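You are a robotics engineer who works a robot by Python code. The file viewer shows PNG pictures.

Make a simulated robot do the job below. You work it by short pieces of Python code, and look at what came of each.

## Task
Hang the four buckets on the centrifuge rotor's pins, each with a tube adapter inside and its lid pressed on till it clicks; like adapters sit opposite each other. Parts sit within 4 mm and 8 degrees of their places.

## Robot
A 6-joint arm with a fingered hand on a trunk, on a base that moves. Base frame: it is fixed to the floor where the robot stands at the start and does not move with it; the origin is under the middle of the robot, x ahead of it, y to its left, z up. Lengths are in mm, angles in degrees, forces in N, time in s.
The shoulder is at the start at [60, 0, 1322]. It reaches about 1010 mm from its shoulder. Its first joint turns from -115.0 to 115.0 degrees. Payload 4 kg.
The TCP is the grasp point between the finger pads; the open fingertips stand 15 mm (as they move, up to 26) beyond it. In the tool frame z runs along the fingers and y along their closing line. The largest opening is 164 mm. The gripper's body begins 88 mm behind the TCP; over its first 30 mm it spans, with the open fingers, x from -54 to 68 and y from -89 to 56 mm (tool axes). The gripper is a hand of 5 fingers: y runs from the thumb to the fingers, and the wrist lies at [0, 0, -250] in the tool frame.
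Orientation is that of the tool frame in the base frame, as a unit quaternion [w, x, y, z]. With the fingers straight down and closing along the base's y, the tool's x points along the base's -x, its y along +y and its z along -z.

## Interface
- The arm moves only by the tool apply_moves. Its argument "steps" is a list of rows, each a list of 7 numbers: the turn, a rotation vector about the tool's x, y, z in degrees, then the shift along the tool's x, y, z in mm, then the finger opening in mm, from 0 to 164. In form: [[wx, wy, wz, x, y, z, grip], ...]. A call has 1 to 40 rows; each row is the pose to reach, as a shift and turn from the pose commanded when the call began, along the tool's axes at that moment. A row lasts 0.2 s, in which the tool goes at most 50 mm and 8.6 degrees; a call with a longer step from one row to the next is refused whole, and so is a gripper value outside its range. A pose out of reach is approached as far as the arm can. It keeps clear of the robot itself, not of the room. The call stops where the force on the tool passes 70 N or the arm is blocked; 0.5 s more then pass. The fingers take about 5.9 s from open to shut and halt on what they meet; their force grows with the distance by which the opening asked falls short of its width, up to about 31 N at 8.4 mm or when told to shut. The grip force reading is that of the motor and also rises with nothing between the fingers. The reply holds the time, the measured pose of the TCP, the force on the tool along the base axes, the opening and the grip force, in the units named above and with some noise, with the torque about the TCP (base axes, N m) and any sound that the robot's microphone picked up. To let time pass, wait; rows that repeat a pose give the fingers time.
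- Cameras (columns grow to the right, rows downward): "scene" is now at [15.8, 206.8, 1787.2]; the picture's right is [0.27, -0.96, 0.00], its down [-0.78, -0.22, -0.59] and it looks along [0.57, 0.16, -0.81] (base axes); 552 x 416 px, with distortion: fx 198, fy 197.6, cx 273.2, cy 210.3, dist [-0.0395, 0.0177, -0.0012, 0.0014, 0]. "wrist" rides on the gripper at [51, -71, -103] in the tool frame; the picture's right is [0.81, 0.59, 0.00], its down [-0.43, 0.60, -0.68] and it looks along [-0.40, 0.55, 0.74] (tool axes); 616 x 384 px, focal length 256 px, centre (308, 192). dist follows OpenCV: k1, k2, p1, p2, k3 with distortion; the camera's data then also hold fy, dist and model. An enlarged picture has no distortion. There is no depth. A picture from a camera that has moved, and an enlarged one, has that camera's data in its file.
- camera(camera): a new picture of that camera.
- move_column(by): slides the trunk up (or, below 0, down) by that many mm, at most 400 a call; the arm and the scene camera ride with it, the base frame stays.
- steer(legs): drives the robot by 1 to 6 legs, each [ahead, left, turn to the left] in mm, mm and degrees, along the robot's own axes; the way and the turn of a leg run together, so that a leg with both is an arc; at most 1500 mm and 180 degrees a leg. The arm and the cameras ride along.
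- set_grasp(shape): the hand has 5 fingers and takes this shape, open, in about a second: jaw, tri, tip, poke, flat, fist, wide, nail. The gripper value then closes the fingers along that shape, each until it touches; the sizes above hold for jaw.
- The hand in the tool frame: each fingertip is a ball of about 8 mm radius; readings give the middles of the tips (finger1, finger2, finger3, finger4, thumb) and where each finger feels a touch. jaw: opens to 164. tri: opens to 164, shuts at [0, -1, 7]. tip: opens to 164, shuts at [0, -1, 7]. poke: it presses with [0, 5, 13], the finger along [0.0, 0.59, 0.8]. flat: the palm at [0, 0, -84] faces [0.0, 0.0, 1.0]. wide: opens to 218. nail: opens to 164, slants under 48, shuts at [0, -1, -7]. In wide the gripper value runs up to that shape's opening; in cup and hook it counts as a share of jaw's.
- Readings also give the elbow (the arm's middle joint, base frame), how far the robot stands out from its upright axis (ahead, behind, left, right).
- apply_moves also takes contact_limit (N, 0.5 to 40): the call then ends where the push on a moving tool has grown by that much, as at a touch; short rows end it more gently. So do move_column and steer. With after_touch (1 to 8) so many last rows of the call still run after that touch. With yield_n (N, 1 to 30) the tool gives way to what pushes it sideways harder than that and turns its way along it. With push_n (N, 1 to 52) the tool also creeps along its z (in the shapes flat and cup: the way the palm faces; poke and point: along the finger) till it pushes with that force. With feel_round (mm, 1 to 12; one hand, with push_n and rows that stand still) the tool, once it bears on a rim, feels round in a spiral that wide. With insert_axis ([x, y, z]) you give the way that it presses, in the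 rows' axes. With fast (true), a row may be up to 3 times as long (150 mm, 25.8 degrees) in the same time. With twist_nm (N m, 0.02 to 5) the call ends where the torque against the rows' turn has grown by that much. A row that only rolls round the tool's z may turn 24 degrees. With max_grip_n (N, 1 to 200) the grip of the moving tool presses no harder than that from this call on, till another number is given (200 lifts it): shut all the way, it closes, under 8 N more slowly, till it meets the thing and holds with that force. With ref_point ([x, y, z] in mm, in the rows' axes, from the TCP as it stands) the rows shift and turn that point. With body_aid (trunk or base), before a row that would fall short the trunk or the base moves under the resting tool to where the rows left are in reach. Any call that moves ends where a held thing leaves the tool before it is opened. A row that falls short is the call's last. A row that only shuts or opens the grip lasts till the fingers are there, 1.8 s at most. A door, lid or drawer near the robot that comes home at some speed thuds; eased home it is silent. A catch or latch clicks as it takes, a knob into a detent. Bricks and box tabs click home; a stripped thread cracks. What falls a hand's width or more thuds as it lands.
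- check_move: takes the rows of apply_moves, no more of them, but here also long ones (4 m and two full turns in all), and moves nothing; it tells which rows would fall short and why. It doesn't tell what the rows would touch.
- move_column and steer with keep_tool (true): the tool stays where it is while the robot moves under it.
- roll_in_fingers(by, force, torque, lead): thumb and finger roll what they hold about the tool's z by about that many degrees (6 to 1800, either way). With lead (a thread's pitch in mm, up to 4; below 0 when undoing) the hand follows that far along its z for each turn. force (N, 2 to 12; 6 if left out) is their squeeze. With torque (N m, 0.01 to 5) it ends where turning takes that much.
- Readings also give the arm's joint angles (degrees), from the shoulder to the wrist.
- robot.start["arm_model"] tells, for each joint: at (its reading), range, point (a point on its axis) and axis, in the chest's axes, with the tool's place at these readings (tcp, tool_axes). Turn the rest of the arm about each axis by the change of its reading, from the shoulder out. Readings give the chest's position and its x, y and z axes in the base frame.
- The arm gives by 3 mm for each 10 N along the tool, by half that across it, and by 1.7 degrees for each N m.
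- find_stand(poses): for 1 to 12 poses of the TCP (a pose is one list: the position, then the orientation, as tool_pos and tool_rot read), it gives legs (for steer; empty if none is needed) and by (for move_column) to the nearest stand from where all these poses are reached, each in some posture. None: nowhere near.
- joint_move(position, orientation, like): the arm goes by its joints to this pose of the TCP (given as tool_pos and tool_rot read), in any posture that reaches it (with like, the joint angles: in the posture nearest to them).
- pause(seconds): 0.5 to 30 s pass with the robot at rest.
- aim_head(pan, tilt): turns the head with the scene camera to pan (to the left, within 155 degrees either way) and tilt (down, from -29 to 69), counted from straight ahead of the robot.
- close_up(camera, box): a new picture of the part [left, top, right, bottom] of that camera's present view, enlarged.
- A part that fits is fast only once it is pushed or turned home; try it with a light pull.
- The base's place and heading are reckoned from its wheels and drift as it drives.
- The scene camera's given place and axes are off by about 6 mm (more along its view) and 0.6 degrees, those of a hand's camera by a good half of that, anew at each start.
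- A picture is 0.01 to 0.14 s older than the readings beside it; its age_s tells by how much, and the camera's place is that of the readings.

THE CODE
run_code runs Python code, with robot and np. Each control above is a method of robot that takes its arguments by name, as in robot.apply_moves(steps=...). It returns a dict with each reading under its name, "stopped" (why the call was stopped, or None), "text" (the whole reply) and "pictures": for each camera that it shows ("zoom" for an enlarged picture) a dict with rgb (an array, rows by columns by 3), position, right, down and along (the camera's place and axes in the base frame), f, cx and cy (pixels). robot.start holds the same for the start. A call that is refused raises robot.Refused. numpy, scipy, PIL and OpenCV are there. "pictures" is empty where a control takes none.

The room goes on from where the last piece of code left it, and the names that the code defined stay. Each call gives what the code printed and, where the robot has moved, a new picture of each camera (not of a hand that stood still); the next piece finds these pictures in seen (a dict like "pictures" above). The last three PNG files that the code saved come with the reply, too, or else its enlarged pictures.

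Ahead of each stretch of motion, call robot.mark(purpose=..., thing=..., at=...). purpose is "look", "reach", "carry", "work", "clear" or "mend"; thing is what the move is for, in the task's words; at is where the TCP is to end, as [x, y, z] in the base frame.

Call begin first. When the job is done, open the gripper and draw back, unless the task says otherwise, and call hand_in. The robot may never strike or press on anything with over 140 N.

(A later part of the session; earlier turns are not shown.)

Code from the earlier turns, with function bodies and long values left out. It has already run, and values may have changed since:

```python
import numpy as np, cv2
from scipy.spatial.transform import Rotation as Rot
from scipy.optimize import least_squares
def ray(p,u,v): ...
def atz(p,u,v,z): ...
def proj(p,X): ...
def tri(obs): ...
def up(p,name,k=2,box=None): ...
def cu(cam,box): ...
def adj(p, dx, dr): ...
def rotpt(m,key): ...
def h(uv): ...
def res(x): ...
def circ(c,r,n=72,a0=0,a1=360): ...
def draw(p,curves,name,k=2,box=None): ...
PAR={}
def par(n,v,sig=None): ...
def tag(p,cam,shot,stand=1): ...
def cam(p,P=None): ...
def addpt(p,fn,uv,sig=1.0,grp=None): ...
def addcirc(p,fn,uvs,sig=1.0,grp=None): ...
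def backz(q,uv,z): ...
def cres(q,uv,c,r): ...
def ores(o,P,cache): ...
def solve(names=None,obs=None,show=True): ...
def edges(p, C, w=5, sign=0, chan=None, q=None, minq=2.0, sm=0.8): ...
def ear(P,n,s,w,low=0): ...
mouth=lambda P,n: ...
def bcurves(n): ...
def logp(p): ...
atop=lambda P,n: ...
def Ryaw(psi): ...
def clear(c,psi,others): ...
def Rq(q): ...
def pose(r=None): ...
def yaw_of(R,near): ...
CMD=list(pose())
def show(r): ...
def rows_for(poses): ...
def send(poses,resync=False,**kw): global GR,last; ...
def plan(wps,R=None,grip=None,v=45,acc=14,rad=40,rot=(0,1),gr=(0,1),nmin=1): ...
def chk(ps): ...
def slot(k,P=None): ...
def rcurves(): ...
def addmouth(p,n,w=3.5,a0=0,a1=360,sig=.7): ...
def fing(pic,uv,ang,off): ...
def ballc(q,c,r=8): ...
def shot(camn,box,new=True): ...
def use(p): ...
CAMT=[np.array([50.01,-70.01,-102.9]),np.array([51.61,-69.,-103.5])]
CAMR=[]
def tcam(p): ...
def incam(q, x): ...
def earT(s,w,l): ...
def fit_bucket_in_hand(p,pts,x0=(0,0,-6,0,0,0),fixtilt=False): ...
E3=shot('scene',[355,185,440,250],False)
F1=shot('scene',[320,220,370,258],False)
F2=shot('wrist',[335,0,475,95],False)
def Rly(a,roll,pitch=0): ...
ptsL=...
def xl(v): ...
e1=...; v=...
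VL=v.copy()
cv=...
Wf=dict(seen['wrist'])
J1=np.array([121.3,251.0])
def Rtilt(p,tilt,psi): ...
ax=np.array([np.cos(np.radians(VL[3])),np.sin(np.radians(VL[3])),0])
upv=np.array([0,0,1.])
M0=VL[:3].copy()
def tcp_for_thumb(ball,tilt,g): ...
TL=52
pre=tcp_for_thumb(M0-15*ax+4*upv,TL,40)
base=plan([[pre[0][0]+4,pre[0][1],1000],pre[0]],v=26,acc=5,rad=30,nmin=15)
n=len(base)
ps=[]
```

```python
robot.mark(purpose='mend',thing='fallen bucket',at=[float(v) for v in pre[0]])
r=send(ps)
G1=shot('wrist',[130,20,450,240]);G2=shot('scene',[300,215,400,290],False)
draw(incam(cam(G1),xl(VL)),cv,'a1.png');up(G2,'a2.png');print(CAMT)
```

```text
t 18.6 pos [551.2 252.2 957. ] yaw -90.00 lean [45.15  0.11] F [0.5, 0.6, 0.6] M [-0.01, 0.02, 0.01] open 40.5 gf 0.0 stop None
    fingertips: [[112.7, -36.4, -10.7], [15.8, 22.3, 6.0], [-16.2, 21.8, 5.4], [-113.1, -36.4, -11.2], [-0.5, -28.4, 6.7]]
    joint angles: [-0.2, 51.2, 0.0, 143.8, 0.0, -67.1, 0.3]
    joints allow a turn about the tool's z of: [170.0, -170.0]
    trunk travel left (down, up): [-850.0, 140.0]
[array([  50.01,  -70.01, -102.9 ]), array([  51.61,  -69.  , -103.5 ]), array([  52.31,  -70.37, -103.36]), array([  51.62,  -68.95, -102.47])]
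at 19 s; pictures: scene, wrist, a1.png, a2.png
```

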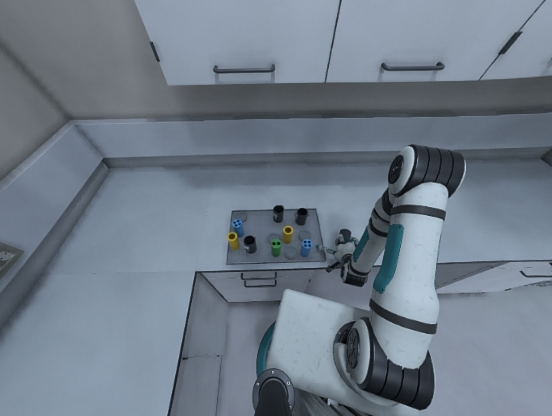

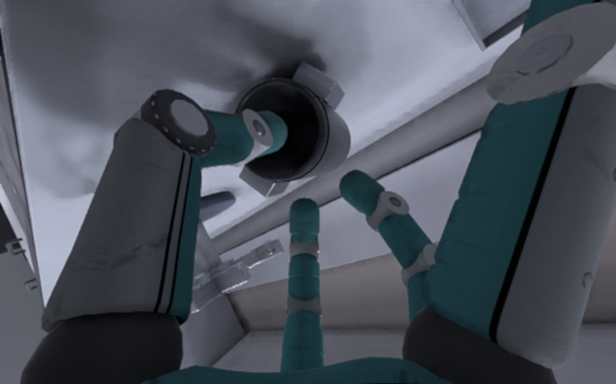

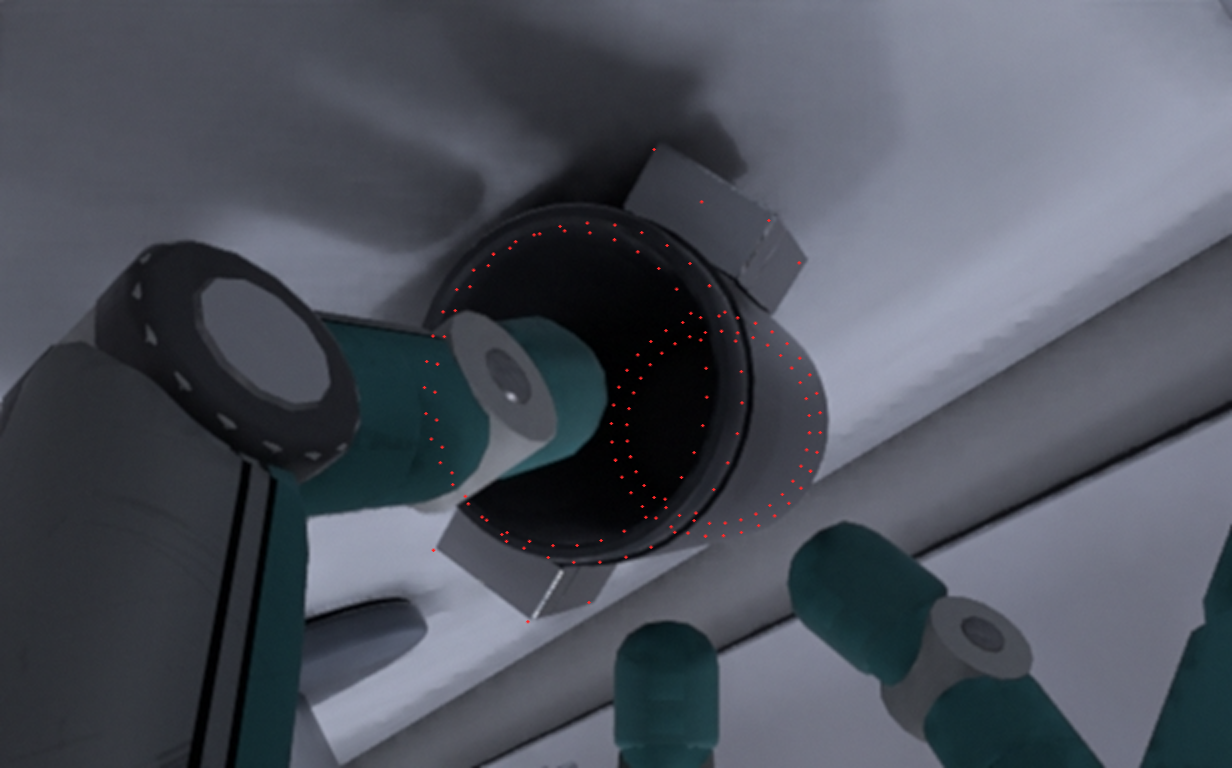

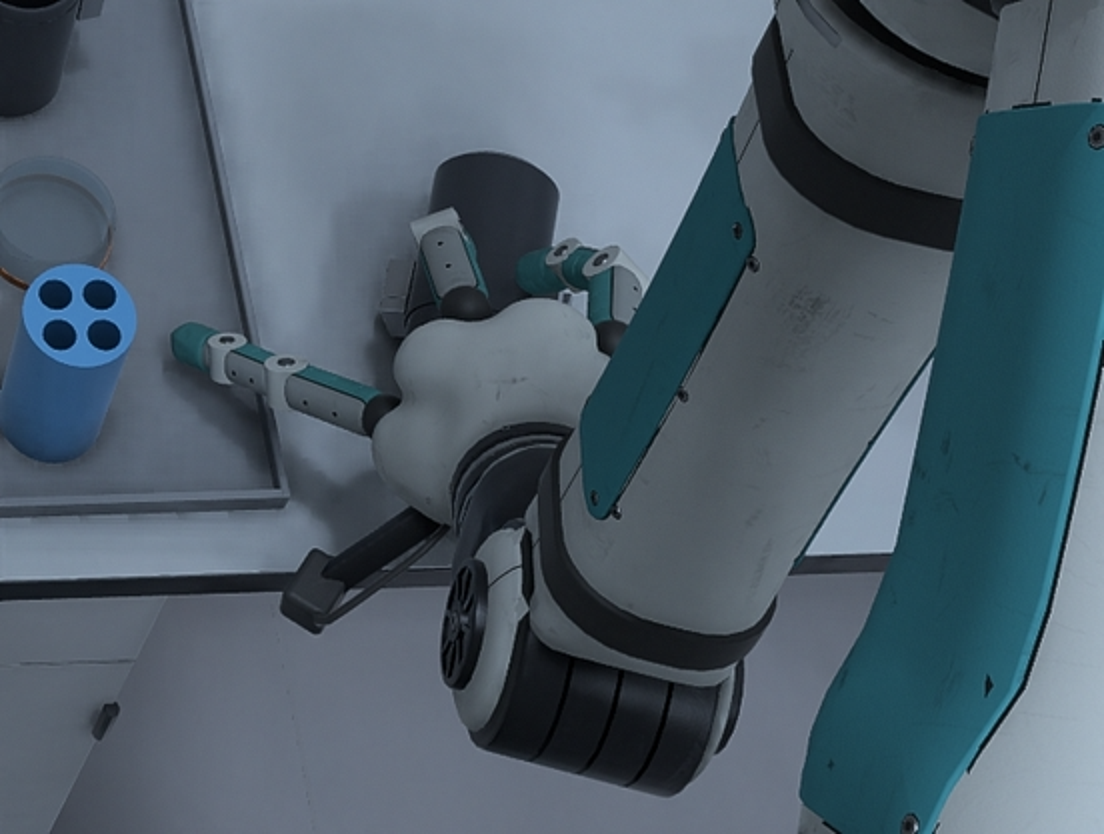

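```python
side=np.cross(upv,ax)
def bpt(d,hh,th):
    X=M0+d*ax+hh*upv;P1=M0+87*ax-26*upv;P2=M0+90*ax-23*upv
    R1_=Rot.from_rotvec(side*np.radians(min(th,45)));X=P1+R1_.apply(X-P1);P2=P1+R1_.apply(P2-P1)
    return P2+Rot.from_rotvec(side*np.radians(max(th-45,0))).apply(X-P2)
seq=[(-10,4,0,40),(-2,4,0,40),(7,4,0,40),(15,5,0,40),(19,6,0,36),(20,8,0,31),(20,10,1,26),(20,12,4,21),(20,14,9,17),(20,14.8,15,13),(20,14.8,21,13),(20,14.8,27,13),(20,14.8,32,13),(20,14.8,36,13),(20,14.8,38,5)]
ps=[tcp_for_thumb(bpt(d,hh,th),TL,g) for d,hh,th,g in seq]
ps[-1]=(ps[-1][0],ps[-1][1],0);ps.append(ps[-1])
print(np.array([p for p,_,_ in ps]));chk(ps)
robot.mark(purpose='mend',thing='fallen bucket',at=[float(v) for v in tcp_for_thumb(bpt(20,14.8,90),0,5)[0]])
r=send(ps,max_grip_n=12)
G1=shot('wrist',[130,20,450,240]);G2=shot('scene',[310,200,390,260],False)
def xth(th): return np.r_[bpt(0,0,th),np.degrees((Rot.from_rotvec(side*np.radians(th))*Rly(*VL[3:6])).as_rotvec())]
draw(incam(cam(G1),xth(38)),cv,'a1.png');draw(incam(cam(G2),xth(38)),cv,'a2.png')
```

```text
[[555.48 250.65 957.57]
 [563.44 249.95 957.57]
 [572.41 249.17 957.57]
 [580.38 248.46 958.57]
 [583.13 248.11 957.99]
 [582.58 248.01 958.02]
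 [581.68 247.95 959.21]
 [582.31 247.75 962.66]
 [585.33 247.37 968.49]
 [589.83 246.85 973.68]
 [596.04 246.3  979.03]
 [602.76 245.7  983.7 ]
 [608.71 245.16 987.03]
 [613.67 244.72 989.32]
 [613.74 244.47 987.18]
 [613.74 244.47 987.18]]
every row is in reach
fingertips at the last pose, as now bent (base frame): [[584.0, 358.0, 963.0], [633.0, 261.0, 1001.0], [633.0, 228.0, 1001.0], [583.0, 132.0, 966.0], [603.0, 245.0, 961.0]]
t 22.7 pos [616.7 244.3 988.4] yaw -90.10 lean [45.11 -0.33] F [-0.1, -0.5, -1.9] M [-0.02, -0.01, -0.01] open 18.7 gf 11.9 stop None
    fingertips: [[91.1, -30.1, 4.7], [6.9, 6.7, 3.0], [-7.4, 6.6, 1.9], [-100.0, -31.8, -0.4], [-0.1, -9.6, 1.8]]
    touch: [-, -, -, -, [-0.2, -3.4, 2.6]]
    joint angles: [1.0, 44.1, 0.0, 138.2, -0.7, -54.4, -0.5]
    joints allow a turn about the tool's z of: [170.0, -170.0]
    trunk travel left (down, up): [-850.0, 140.0]
at 23 s; pictures: scene, wrist, a1.png, a2.png
```

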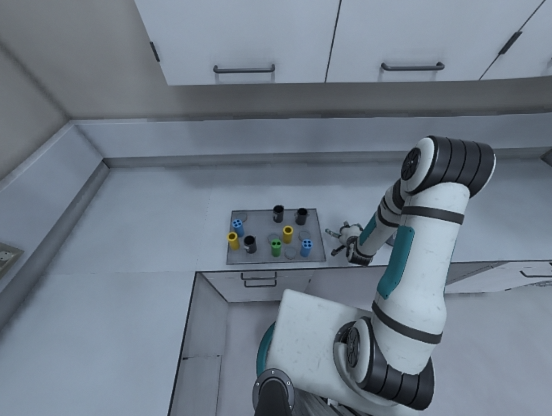

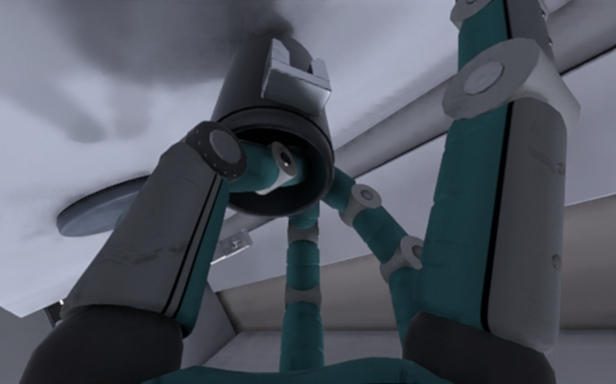

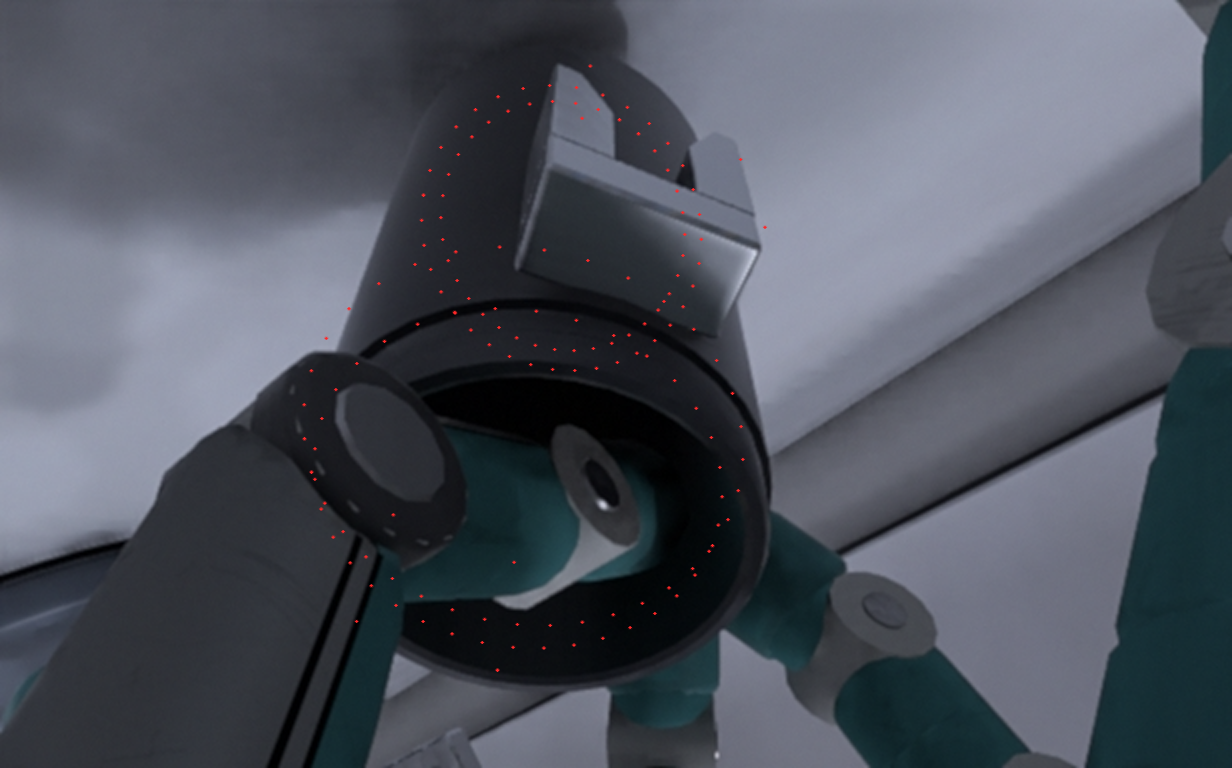

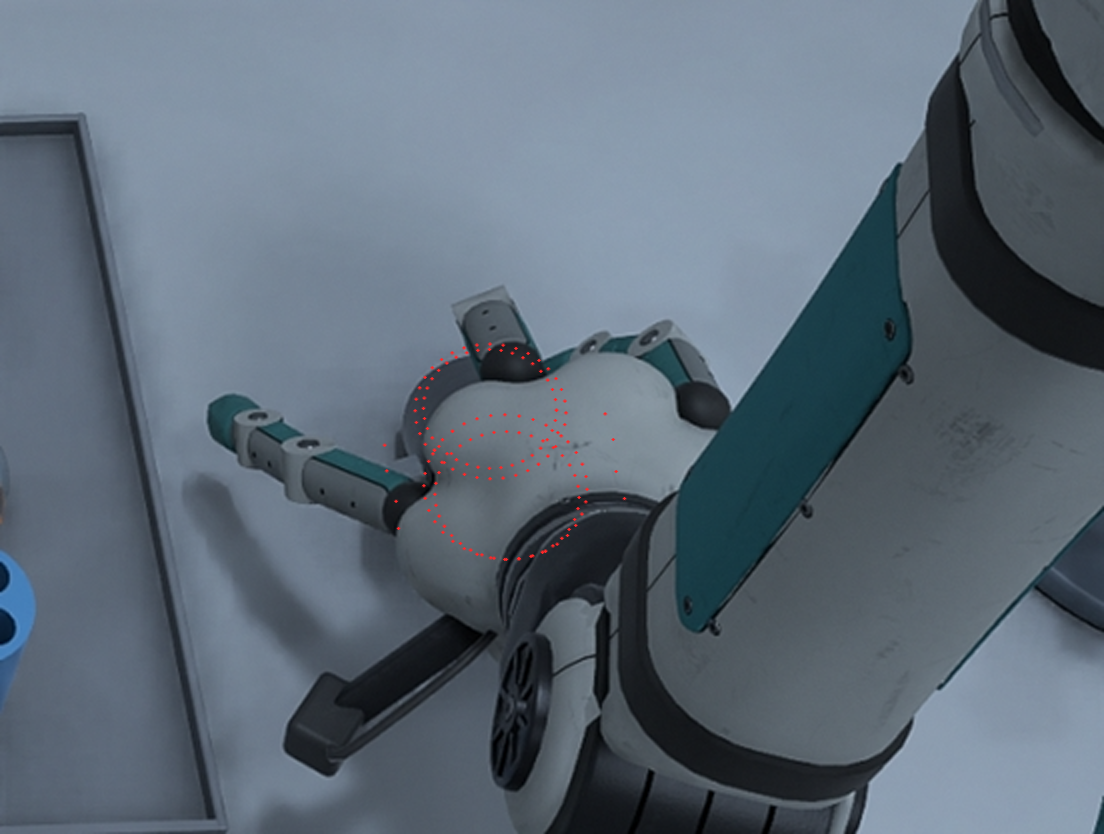

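```python
q=tcam(G1)
pts={(1,-1,0):(549,163),(1,1,0):(761,248),(1,-1,1):(556,65),(1,1,1):(736,140)}
em=h([(440,395),(490,380),(540,376),(600,384),(660,413),(715,465),(741,520),(738,580),(700,630),(640,665),(560,679),(480,671),(420,650)])
eb=h([(620,65),(660,90),(685,120),(440,92)])
def f(x):
    qq=incam(q,x)
    return np.concatenate([cres(qq,em,np.zeros(3),22.8)/1.5,cres(qq,eb,np.array([0,0,87.]),26)/2]+[proj(qq,earT(*k))[0]-h(uv) for k,uv in pts.items()])
r=least_squares(f,[0,-22,-15,0,0,-28]);xp=r.x;print(xp,r.fun)
draw(incam(q,xp),cv,'a1.png')
p,R=pose();Rb=Rot.from_rotvec(np.radians(xp[3:]))
def lowest(p,R):
    X=R.apply(Rb.apply(np.vstack([cv[2],cv[3]]))+xp[:3])+p;return X[np.argmin(X[:,2])]
print(lowest(p,R),(R*Rb).apply([0,0,1]),CAMT[-1])
```

```text
[  1.73 -23.19 -22.34   6.49   1.43 -31.25] [-0.94  0.4   1.25  1.78  0.36 -0.99 -0.61  0.66  0.37  0.46 -0.13 -0.29  0.   -0.59  0.21  0.33  0.75  0.08 -0.33  0.21 -0.92  1.05 -0.23 -1.18  0.28]
[628.47 244.29 904.3 ] [ 0.71 -0.01 -0.7 ] [  52.43  -70.94 -101.56]
at 23 s; pictures: a1.png
```

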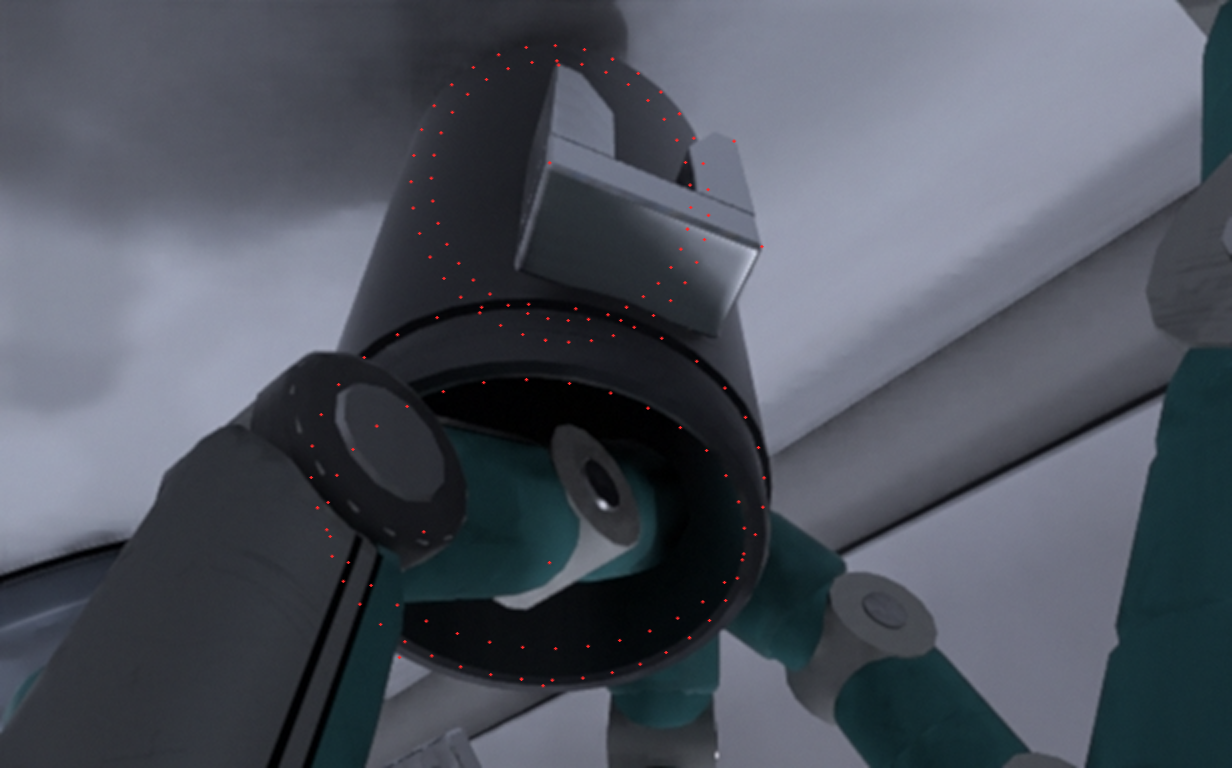

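```python
CMD[0]=0.4*CMD[0]+0.6*pose()[0]
p,R=CMD
X=Rb.apply(cv[3])+xp[:3];edgeT=X[np.argmin(R.apply(X)[:,2])];Ew=R.apply(edgeT)+p;print(Ew)
ps=[]
for f in (.05,.15,.28,.42,.56,.70,.82,.92,.98,1):
    Rr=Rtilt(Ew,TL-45.5*f,-90);ps.append((Ew+[0,0,(902.3-Ew[2])*f]-Rr.apply(edgeT),Rr,0))
print(ps[-1][0],(ps[-1][1]*Rb).apply([0,0,1]));chk(ps)
r=send(ps)
G1=shot('wrist',[130,20,450,240]);G2=shot('scene',[310,185,390,250],False)
draw(incam(tcam(G1),xp),cv,'a1.png');up(G2,'a2.png')
```

```text
[631.62 244.05 903.86]
[680.28 243.51 972.7 ] [-0.   -0.01 -1.  ]
every row is in reach
fingertips at the last pose, as now bent (base frame): [[651.0, 335.0, 963.0], [687.0, 251.0, 970.0], [687.0, 237.0, 971.0], [648.0, 144.0, 968.0], [671.0, 244.0, 969.0]]
t 25.9 pos [679.6 243.7 971.6] yaw -89.85 lean [ 6.63 -0.15] F [0.5, -0.4, -0.3] M [0.0, 0.01, -0.01] open 16.7 gf 11.9 stop None
    fingertips: [[88.4, -28.9, 4.8], [6.9, 6.7, 3.0], [-6.9, 8.4, 2.6], [-100.0, -31.8, -0.4], [0.0, -8.2, 2.2]]
    touch: [-, [2.9, 4.2, 3.7], -, -, [-0.1, -1.8, 2.7]]
    joint angles: [0.8, 45.4, 0.0, 102.3, 0.2, 25.6, -1.1]
    joints allow a turn about the tool's z of: [170.0, -170.0]
    trunk travel left (down, up): [-850.0, 140.0]
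at 26 s; pictures: scene, wrist, a1.png, a2.png
```

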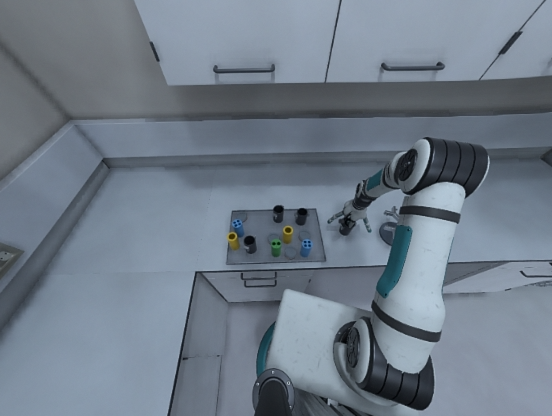

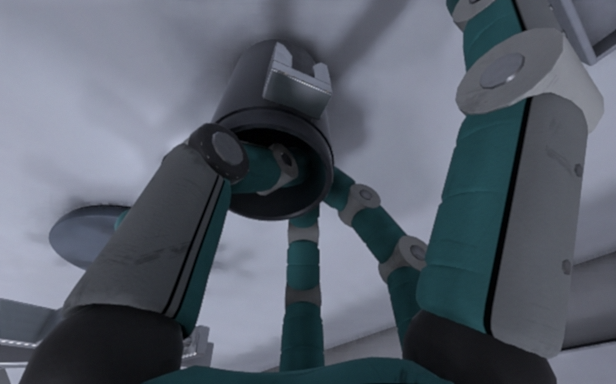

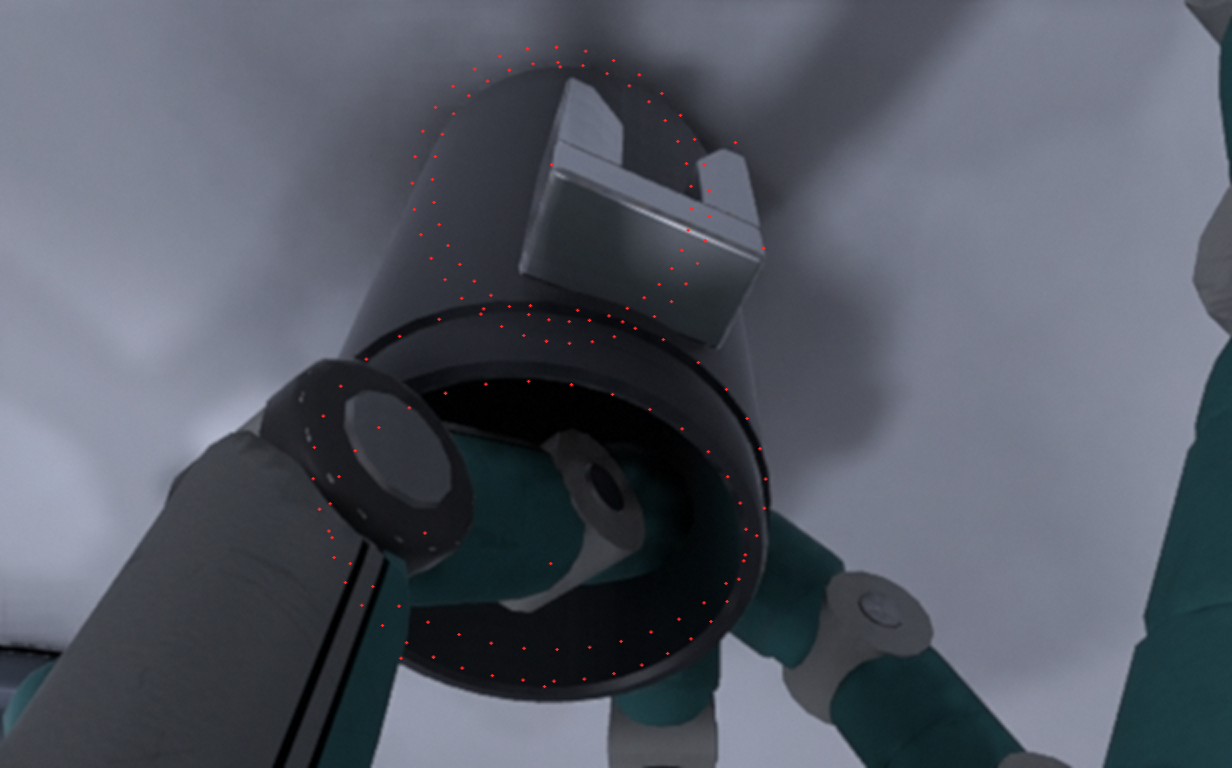

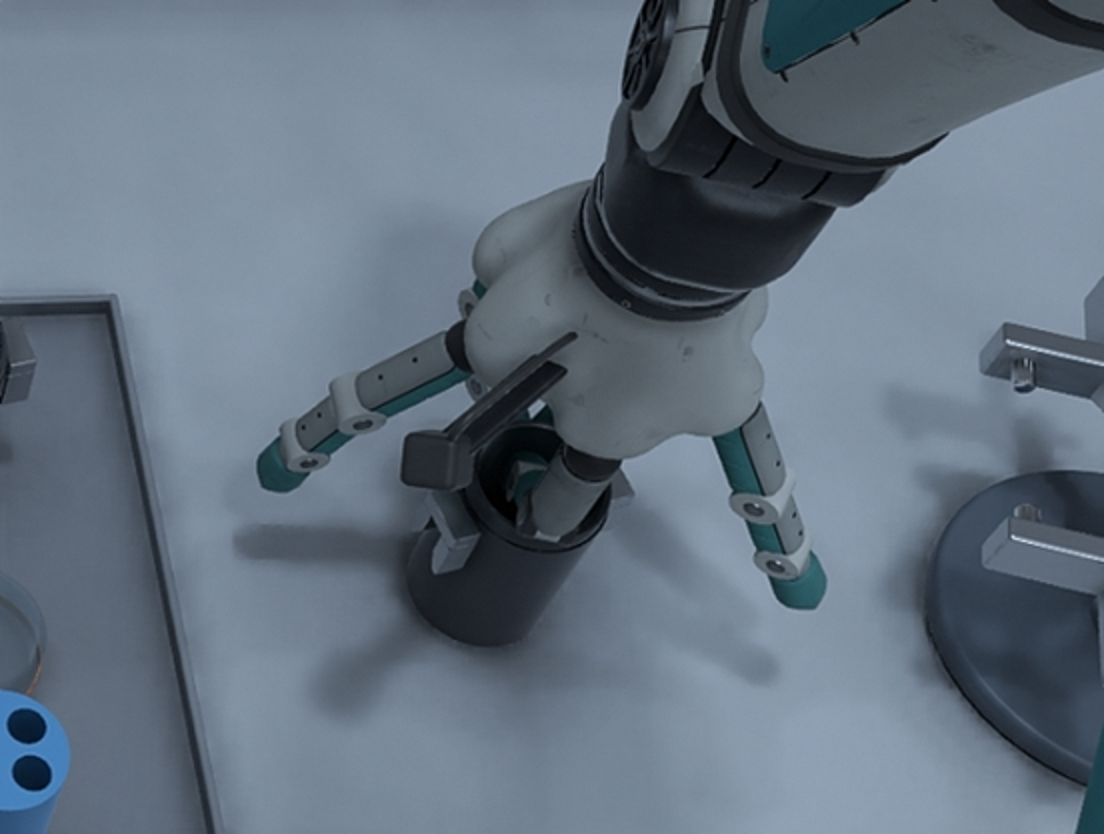

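```python
p,R=CMD
cB=np.array([654,243.5]);Rn=Ryaw(-59)
ps=[(p+[1,0,0],R,18),(p+[2,0,0.5],R,18),(p+[3,0,3],R,18),(p+[3,0,10],R,18),(p+[2,0,20],R,22),(p+[1,0,32],R,27)]
p1=ps[-1][0];p2=np.array([*cB,1016]);rv=(R.inv()*Rn).as_rotvec()
for i in range(1,9):
    f=i/8;q_=p1+(p2-p1)*np.array([f*f*(3-2*f),f,1-(1-f)**4]);ps.append((q_,R*Rot.from_rotvec(rv*f*f*(3-2*f)),27+45*f))
robot.mark(purpose='mend',thing='fallen bucket',at=[654,243.5,982])
r=send(ps)
G1=shot('wrist',[185,50,425,220]);G2=shot('scene',[310,185,390,250],False)
par('B0',[*cB,-59,-3.5])
mouth0=lambda P:([P['B0'][0],P['B0'][1],P['bk'][0]+P['B0'][3]],P['bk'][1])
draw(cam(G1),[circ(*mouth0(PAR),36)],'a1.png');draw(cam(G2),[circ(*mouth0(PAR),36)],'a2.png')
```

```text
t 29.2 pos [ 654.4  243.5 1014.5] yaw -59.18 lean [ 0.24 -0.27] F [-0.1, 0.7, 0.2] M [-0.01, 0.02, 0.01] open 70.4 gf 0.0 stop None
    fingertips: [[112.5, -37.0, -10.7], [24.7, 35.3, 7.4], [-25.1, 35.0, 6.1], [-111.0, -36.5, -8.7], [0.5, -43.2, 7.7]]
    joint angles: [0.7, 40.1, 0.0, 103.3, -0.3, 36.3, -31.3]
    joints allow a turn about the tool's z of: [200.0, -140.0]
    trunk travel left (down, up): [-850.0, 140.0]
at 29 s; pictures: scene, wrist, a1.png, a2.png
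```

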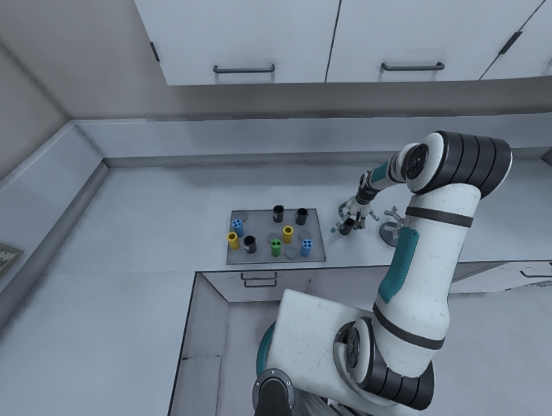

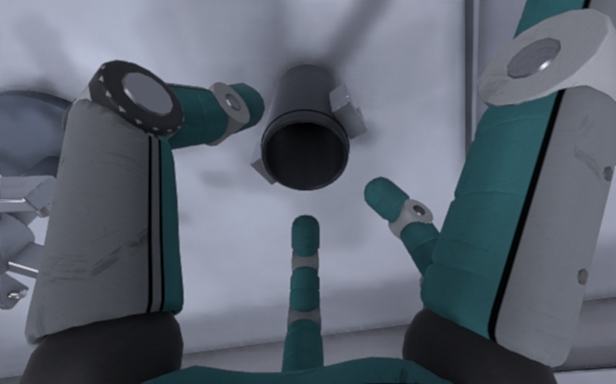

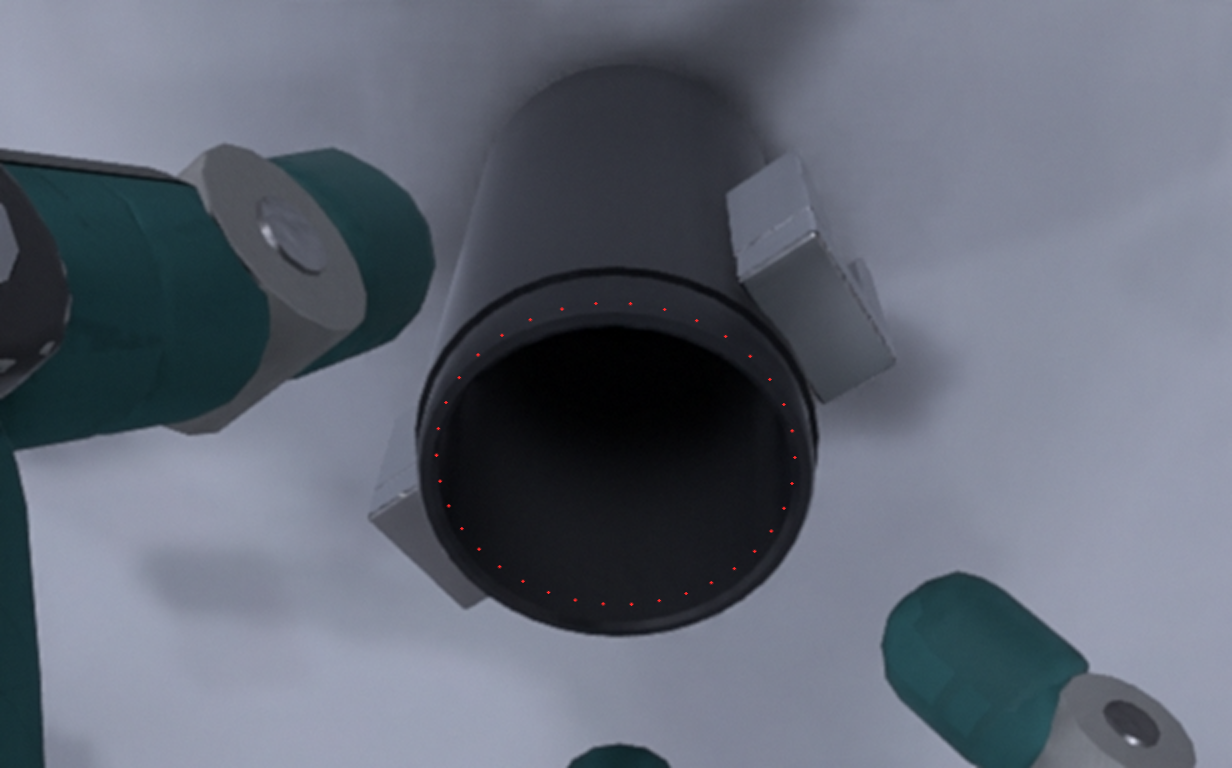

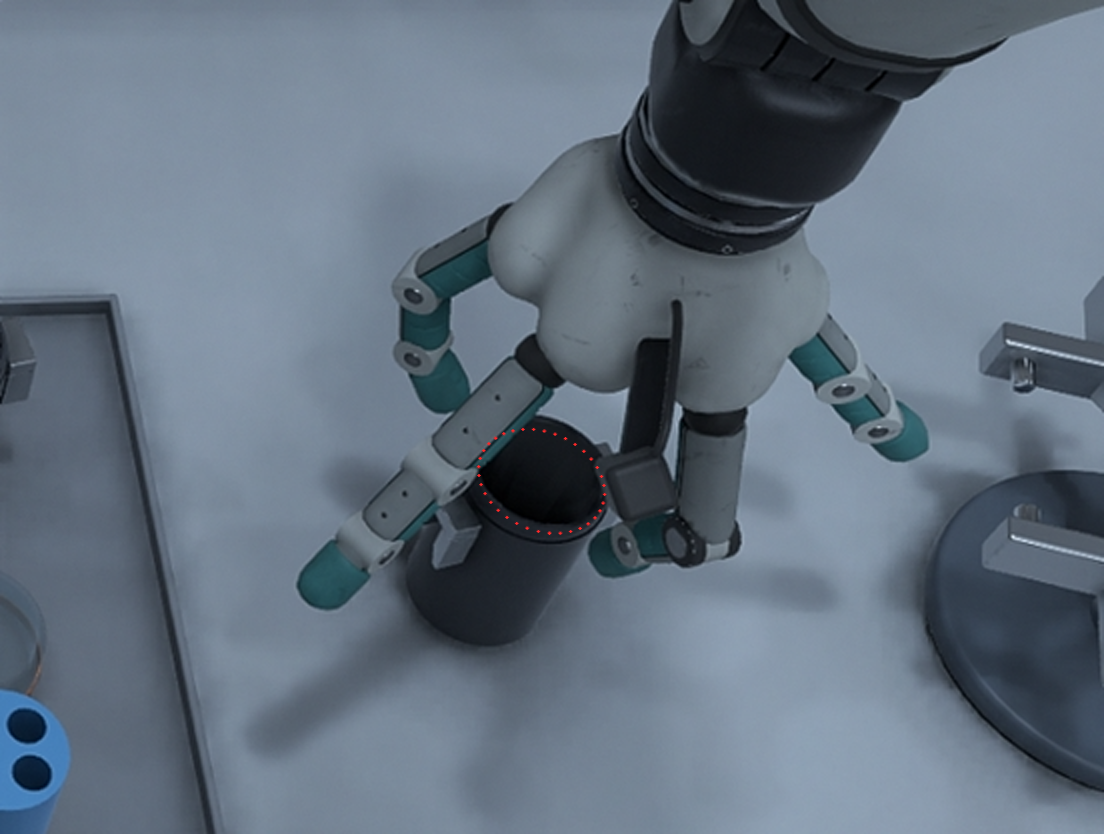

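```python
def ear(P,n,s,w,low=0):
    x,y,a=P[n][:3];dz=P[n][3] if len(P[n])>3 else 0;zt,ri,eo,ew,ed,eb=P['bk'];a=np.radians(a)
    return np.array([x+s*eo*np.cos(a)-w*ew*np.sin(a),y+s*eo*np.sin(a)+w*ew*np.cos(a),zt+dz-(eb if low else ed)])
mouth=lambda P,n:([P[n][0],P[n][1],P['bk'][0]+(P[n][3] if len(P[n])>3 else 0)],P['bk'][1])
def addears(p,n,pts):
    for (s,w,l),uv in pts.items(): addpt(p,lambda P,a=(n,s,w,l):ear(P,*a),h(uv),grp=n)
use(G1);use(G2)
addears(G1,'B0',{(-1,-1,0):(817,231),(-1,1,0):(896,362),(-1,-1,1):(797,153),(1,-1,0):(368,517),(1,1,0):(465,609)})
solve(['B0'],show=False);addmouth(G1,'B0',3);addmouth(G2,'B0',3,-180,40)
solve()
draw(cam(G1),bcurves('B0')[:2],'a1.png');print(CAMT[-3:],CMD[0])
```

```text
eS [ 2.74  5.82  6.09 -0.16 -0.18  0.01] +- [1.41 1.59 1.42 0.09 0.08 0.07]
eW [ 3.21  0.63  4.8   0.4  -0.4  -0.54] +- [0.78 0.79 1.19 0.08 0.09 0.09]
odo [ 1.94 -1.21 -0.07] +- [0.76 0.91 0.07]
rot [ 701.41   -0.67   -1.99 1006.43   78.02   28.51   39.98    9.08   88.1  1015.55 1025.53] +- [1.05 0.99 0.08 1.16 0.18 0.14 0.12 0.15 0.15 1.15 1.25]
bk [994.2   22.78  36.7   10.59  10.79  37.02] +- [1.06 0.04 0.08 0.07 0.12 0.3 ]
B1 [598.5  684.99  -1.18] +- [0.75 0.79 0.2 ]
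B2 [639.04 585.78 -19.31] +- [0.77 0.77 0.25]
B3 [654.47 469.27 119.62] +- [0.8  0.78 0.23]
B4 [439.24 666.35  -8.55] +- [0.77 0.82 0.42]
ad [1003.18   22.49] +- [1.19 0.05]
Y1 [432.17 744.9 ] +- [0.8  0.87]
U1 [502.96 748.6 ] +- [0.82 0.87]
Y2 [530.8  512.77] +- [0.82 0.78]
G [451.44 547.12] +- [0.8 0.8]
U2 [485.95 417.29] +- [0.84 0.81]
tn2 [ 0.19 -0.09  0.19] +- [0.57 0.57 0.6 ]
B0 [657.14 243.22 -59.84  -3.23] +- [1.01 0.83 0.25 0.65]
[array([  52.43,  -70.94, -101.56]), array([  51.14,  -70.92, -102.95]), array([  51.49,  -70.66, -103.61])] [ 654.   243.5 1016. ]
at 29 s; pictures: a1.png
```

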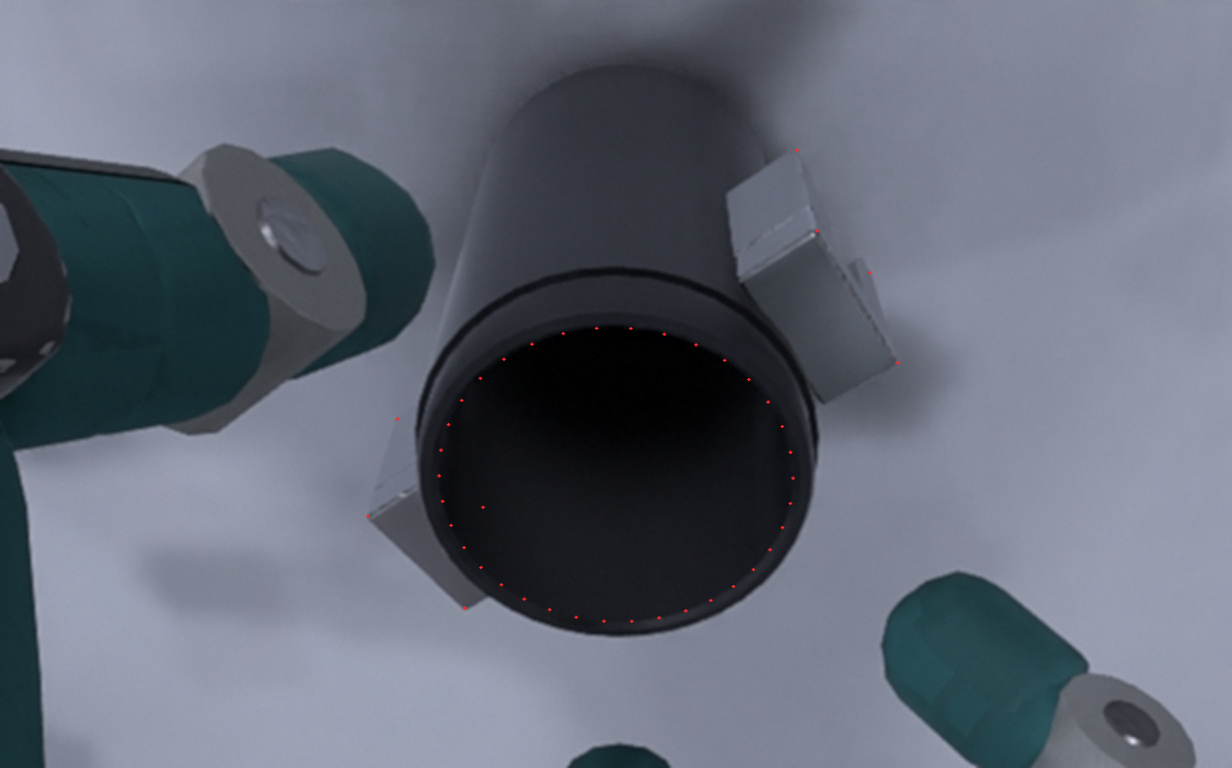

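```python
def campose(p):
    Rm=Rot.from_matrix(np.stack([p['right'],p['down'],p['along']],1))*Rot.from_matrix(np.mean(CAMR,0).T).inv()
    return p['position']-Rm.apply(np.mean(CAMT,0)),Rm
def sync(p=None,k=0.7):
    a,R=pose()
    if p is not None: a=0.35*a+0.65*campose(p)[0]
    print('sync',a-CMD[0]);CMD[0]=CMD[0]+k*(a-CMD[0])
sync(G1)
b=PAR['B0'];zr=PAR['bk'][0]+b[3]
ps=plan([[b[0],b[1],1000],[b[0],b[1],zr-10]],Ryaw(b[2]),64,v=14,acc=8,rad=10)
ps+=[(ps[-1][0],ps[-1][1],0)]
r=send(ps,max_grip_n=11)
H0=shot('wrist',[185,65,425,235])
r=send([(CMD[0]+[0,0,4],CMD[1],0)])
H1=shot('wrist',[185,65,425,235])
last=robot.pause(seconds=2.5);show(last)
H2=shot('wrist',[185,65,425,235])
xg=np.array([0,0.5,-10,0,0,0.])
for p,f in ((H0,'a1.png'),(H1,'a2.png'),(H2,'a3.png')): draw(incam(tcam(p),xg),[cv[0],cv[2],cv[4]],f)
```

```text
sync [ 0.2  -0.27 -0.96]
t 32.6 pos [656.2 245.1 980. ] yaw -59.75 lean [ 0.3  -0.17] F [-0.3, -0.9, 0.6] M [0.02, 0.02, 0.01] open 49.0 gf 11.1 stop None
    fingertips: [[98.8, -31.9, 0.8], [18.3, 26.5, 6.4], [-19.3, 26.6, 7.3], [-89.1, -29.1, 4.6], [0.0, -31.7, 6.1]]
    touch: [-, [16.7, 21.2, 5.8], [-15.9, 21.4, 7.5], -, [-0.1, -26.8, 5.4]]
    joint angles: [0.6, 44.6, 0.0, 101.6, -0.4, 33.5, -30.5]
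    joints allow a turn about the tool's z of: [200.0, -140.0]
    trunk travel left (down, up): [-850.0, 140.0]
t 33.4 pos [655.  245.8 984.5] yaw -59.75 lean [ 0.3  -0.17] F [-0.1, -1.3, -2.1] M [0.01, -0.05, 0.01] open 49.0 gf 10.9 stop None
    fingertips: [[99.4, -33.3, 0.9], [18.3, 26.5, 6.4], [-19.3, 26.6, 7.3], [-89.1, -29.1, 4.6], [0.0, -31.7, 6.1]]
    touch: [-, [15.7, 20.9, 6.2], [-16.1, 22.1, 7.2], -, [-0.8, -27.9, 6.3]]
    joint angles: [0.5, 44.0, 0.0, 101.9, -0.4, 33.8, -30.5]
    joints allow a turn about the tool's z of: [200.0, -140.0]
    trunk travel left (down, up): [-850.0, 140.0]
t 35.9 pos [655.6 245.2 984.8] yaw -59.75 lean [ 0.3  -0.17] F [0.8, -0.1, -2.6] M [-0.02, -0.02, 0.02] open 49.1 gf 10.6 stop None
    mean force: [0.05, -0.18, -1.89]
    fingertips: [[99.4, -33.3, 0.9], [18.3, 25.8, 6.0], [-20.2, 25.4, 7.2], [-89.1, -29.1, 4.6], [0.0, -31.7, 6.1]]
    touch: [-, [15.4, 21.2, 5.9], [-17.3, 21.5, 6.9], -, [-0.6, -26.9, 5.6]]
    joint angles: [0.6, 43.9, 0.0, 101.8, -0.4, 33.9, -30.6]
    trunk travel left (down, up): [-850.0, 140.0]
at 36 s; pictures: scene, wrist, a1.png, a2.png, a3.png
```

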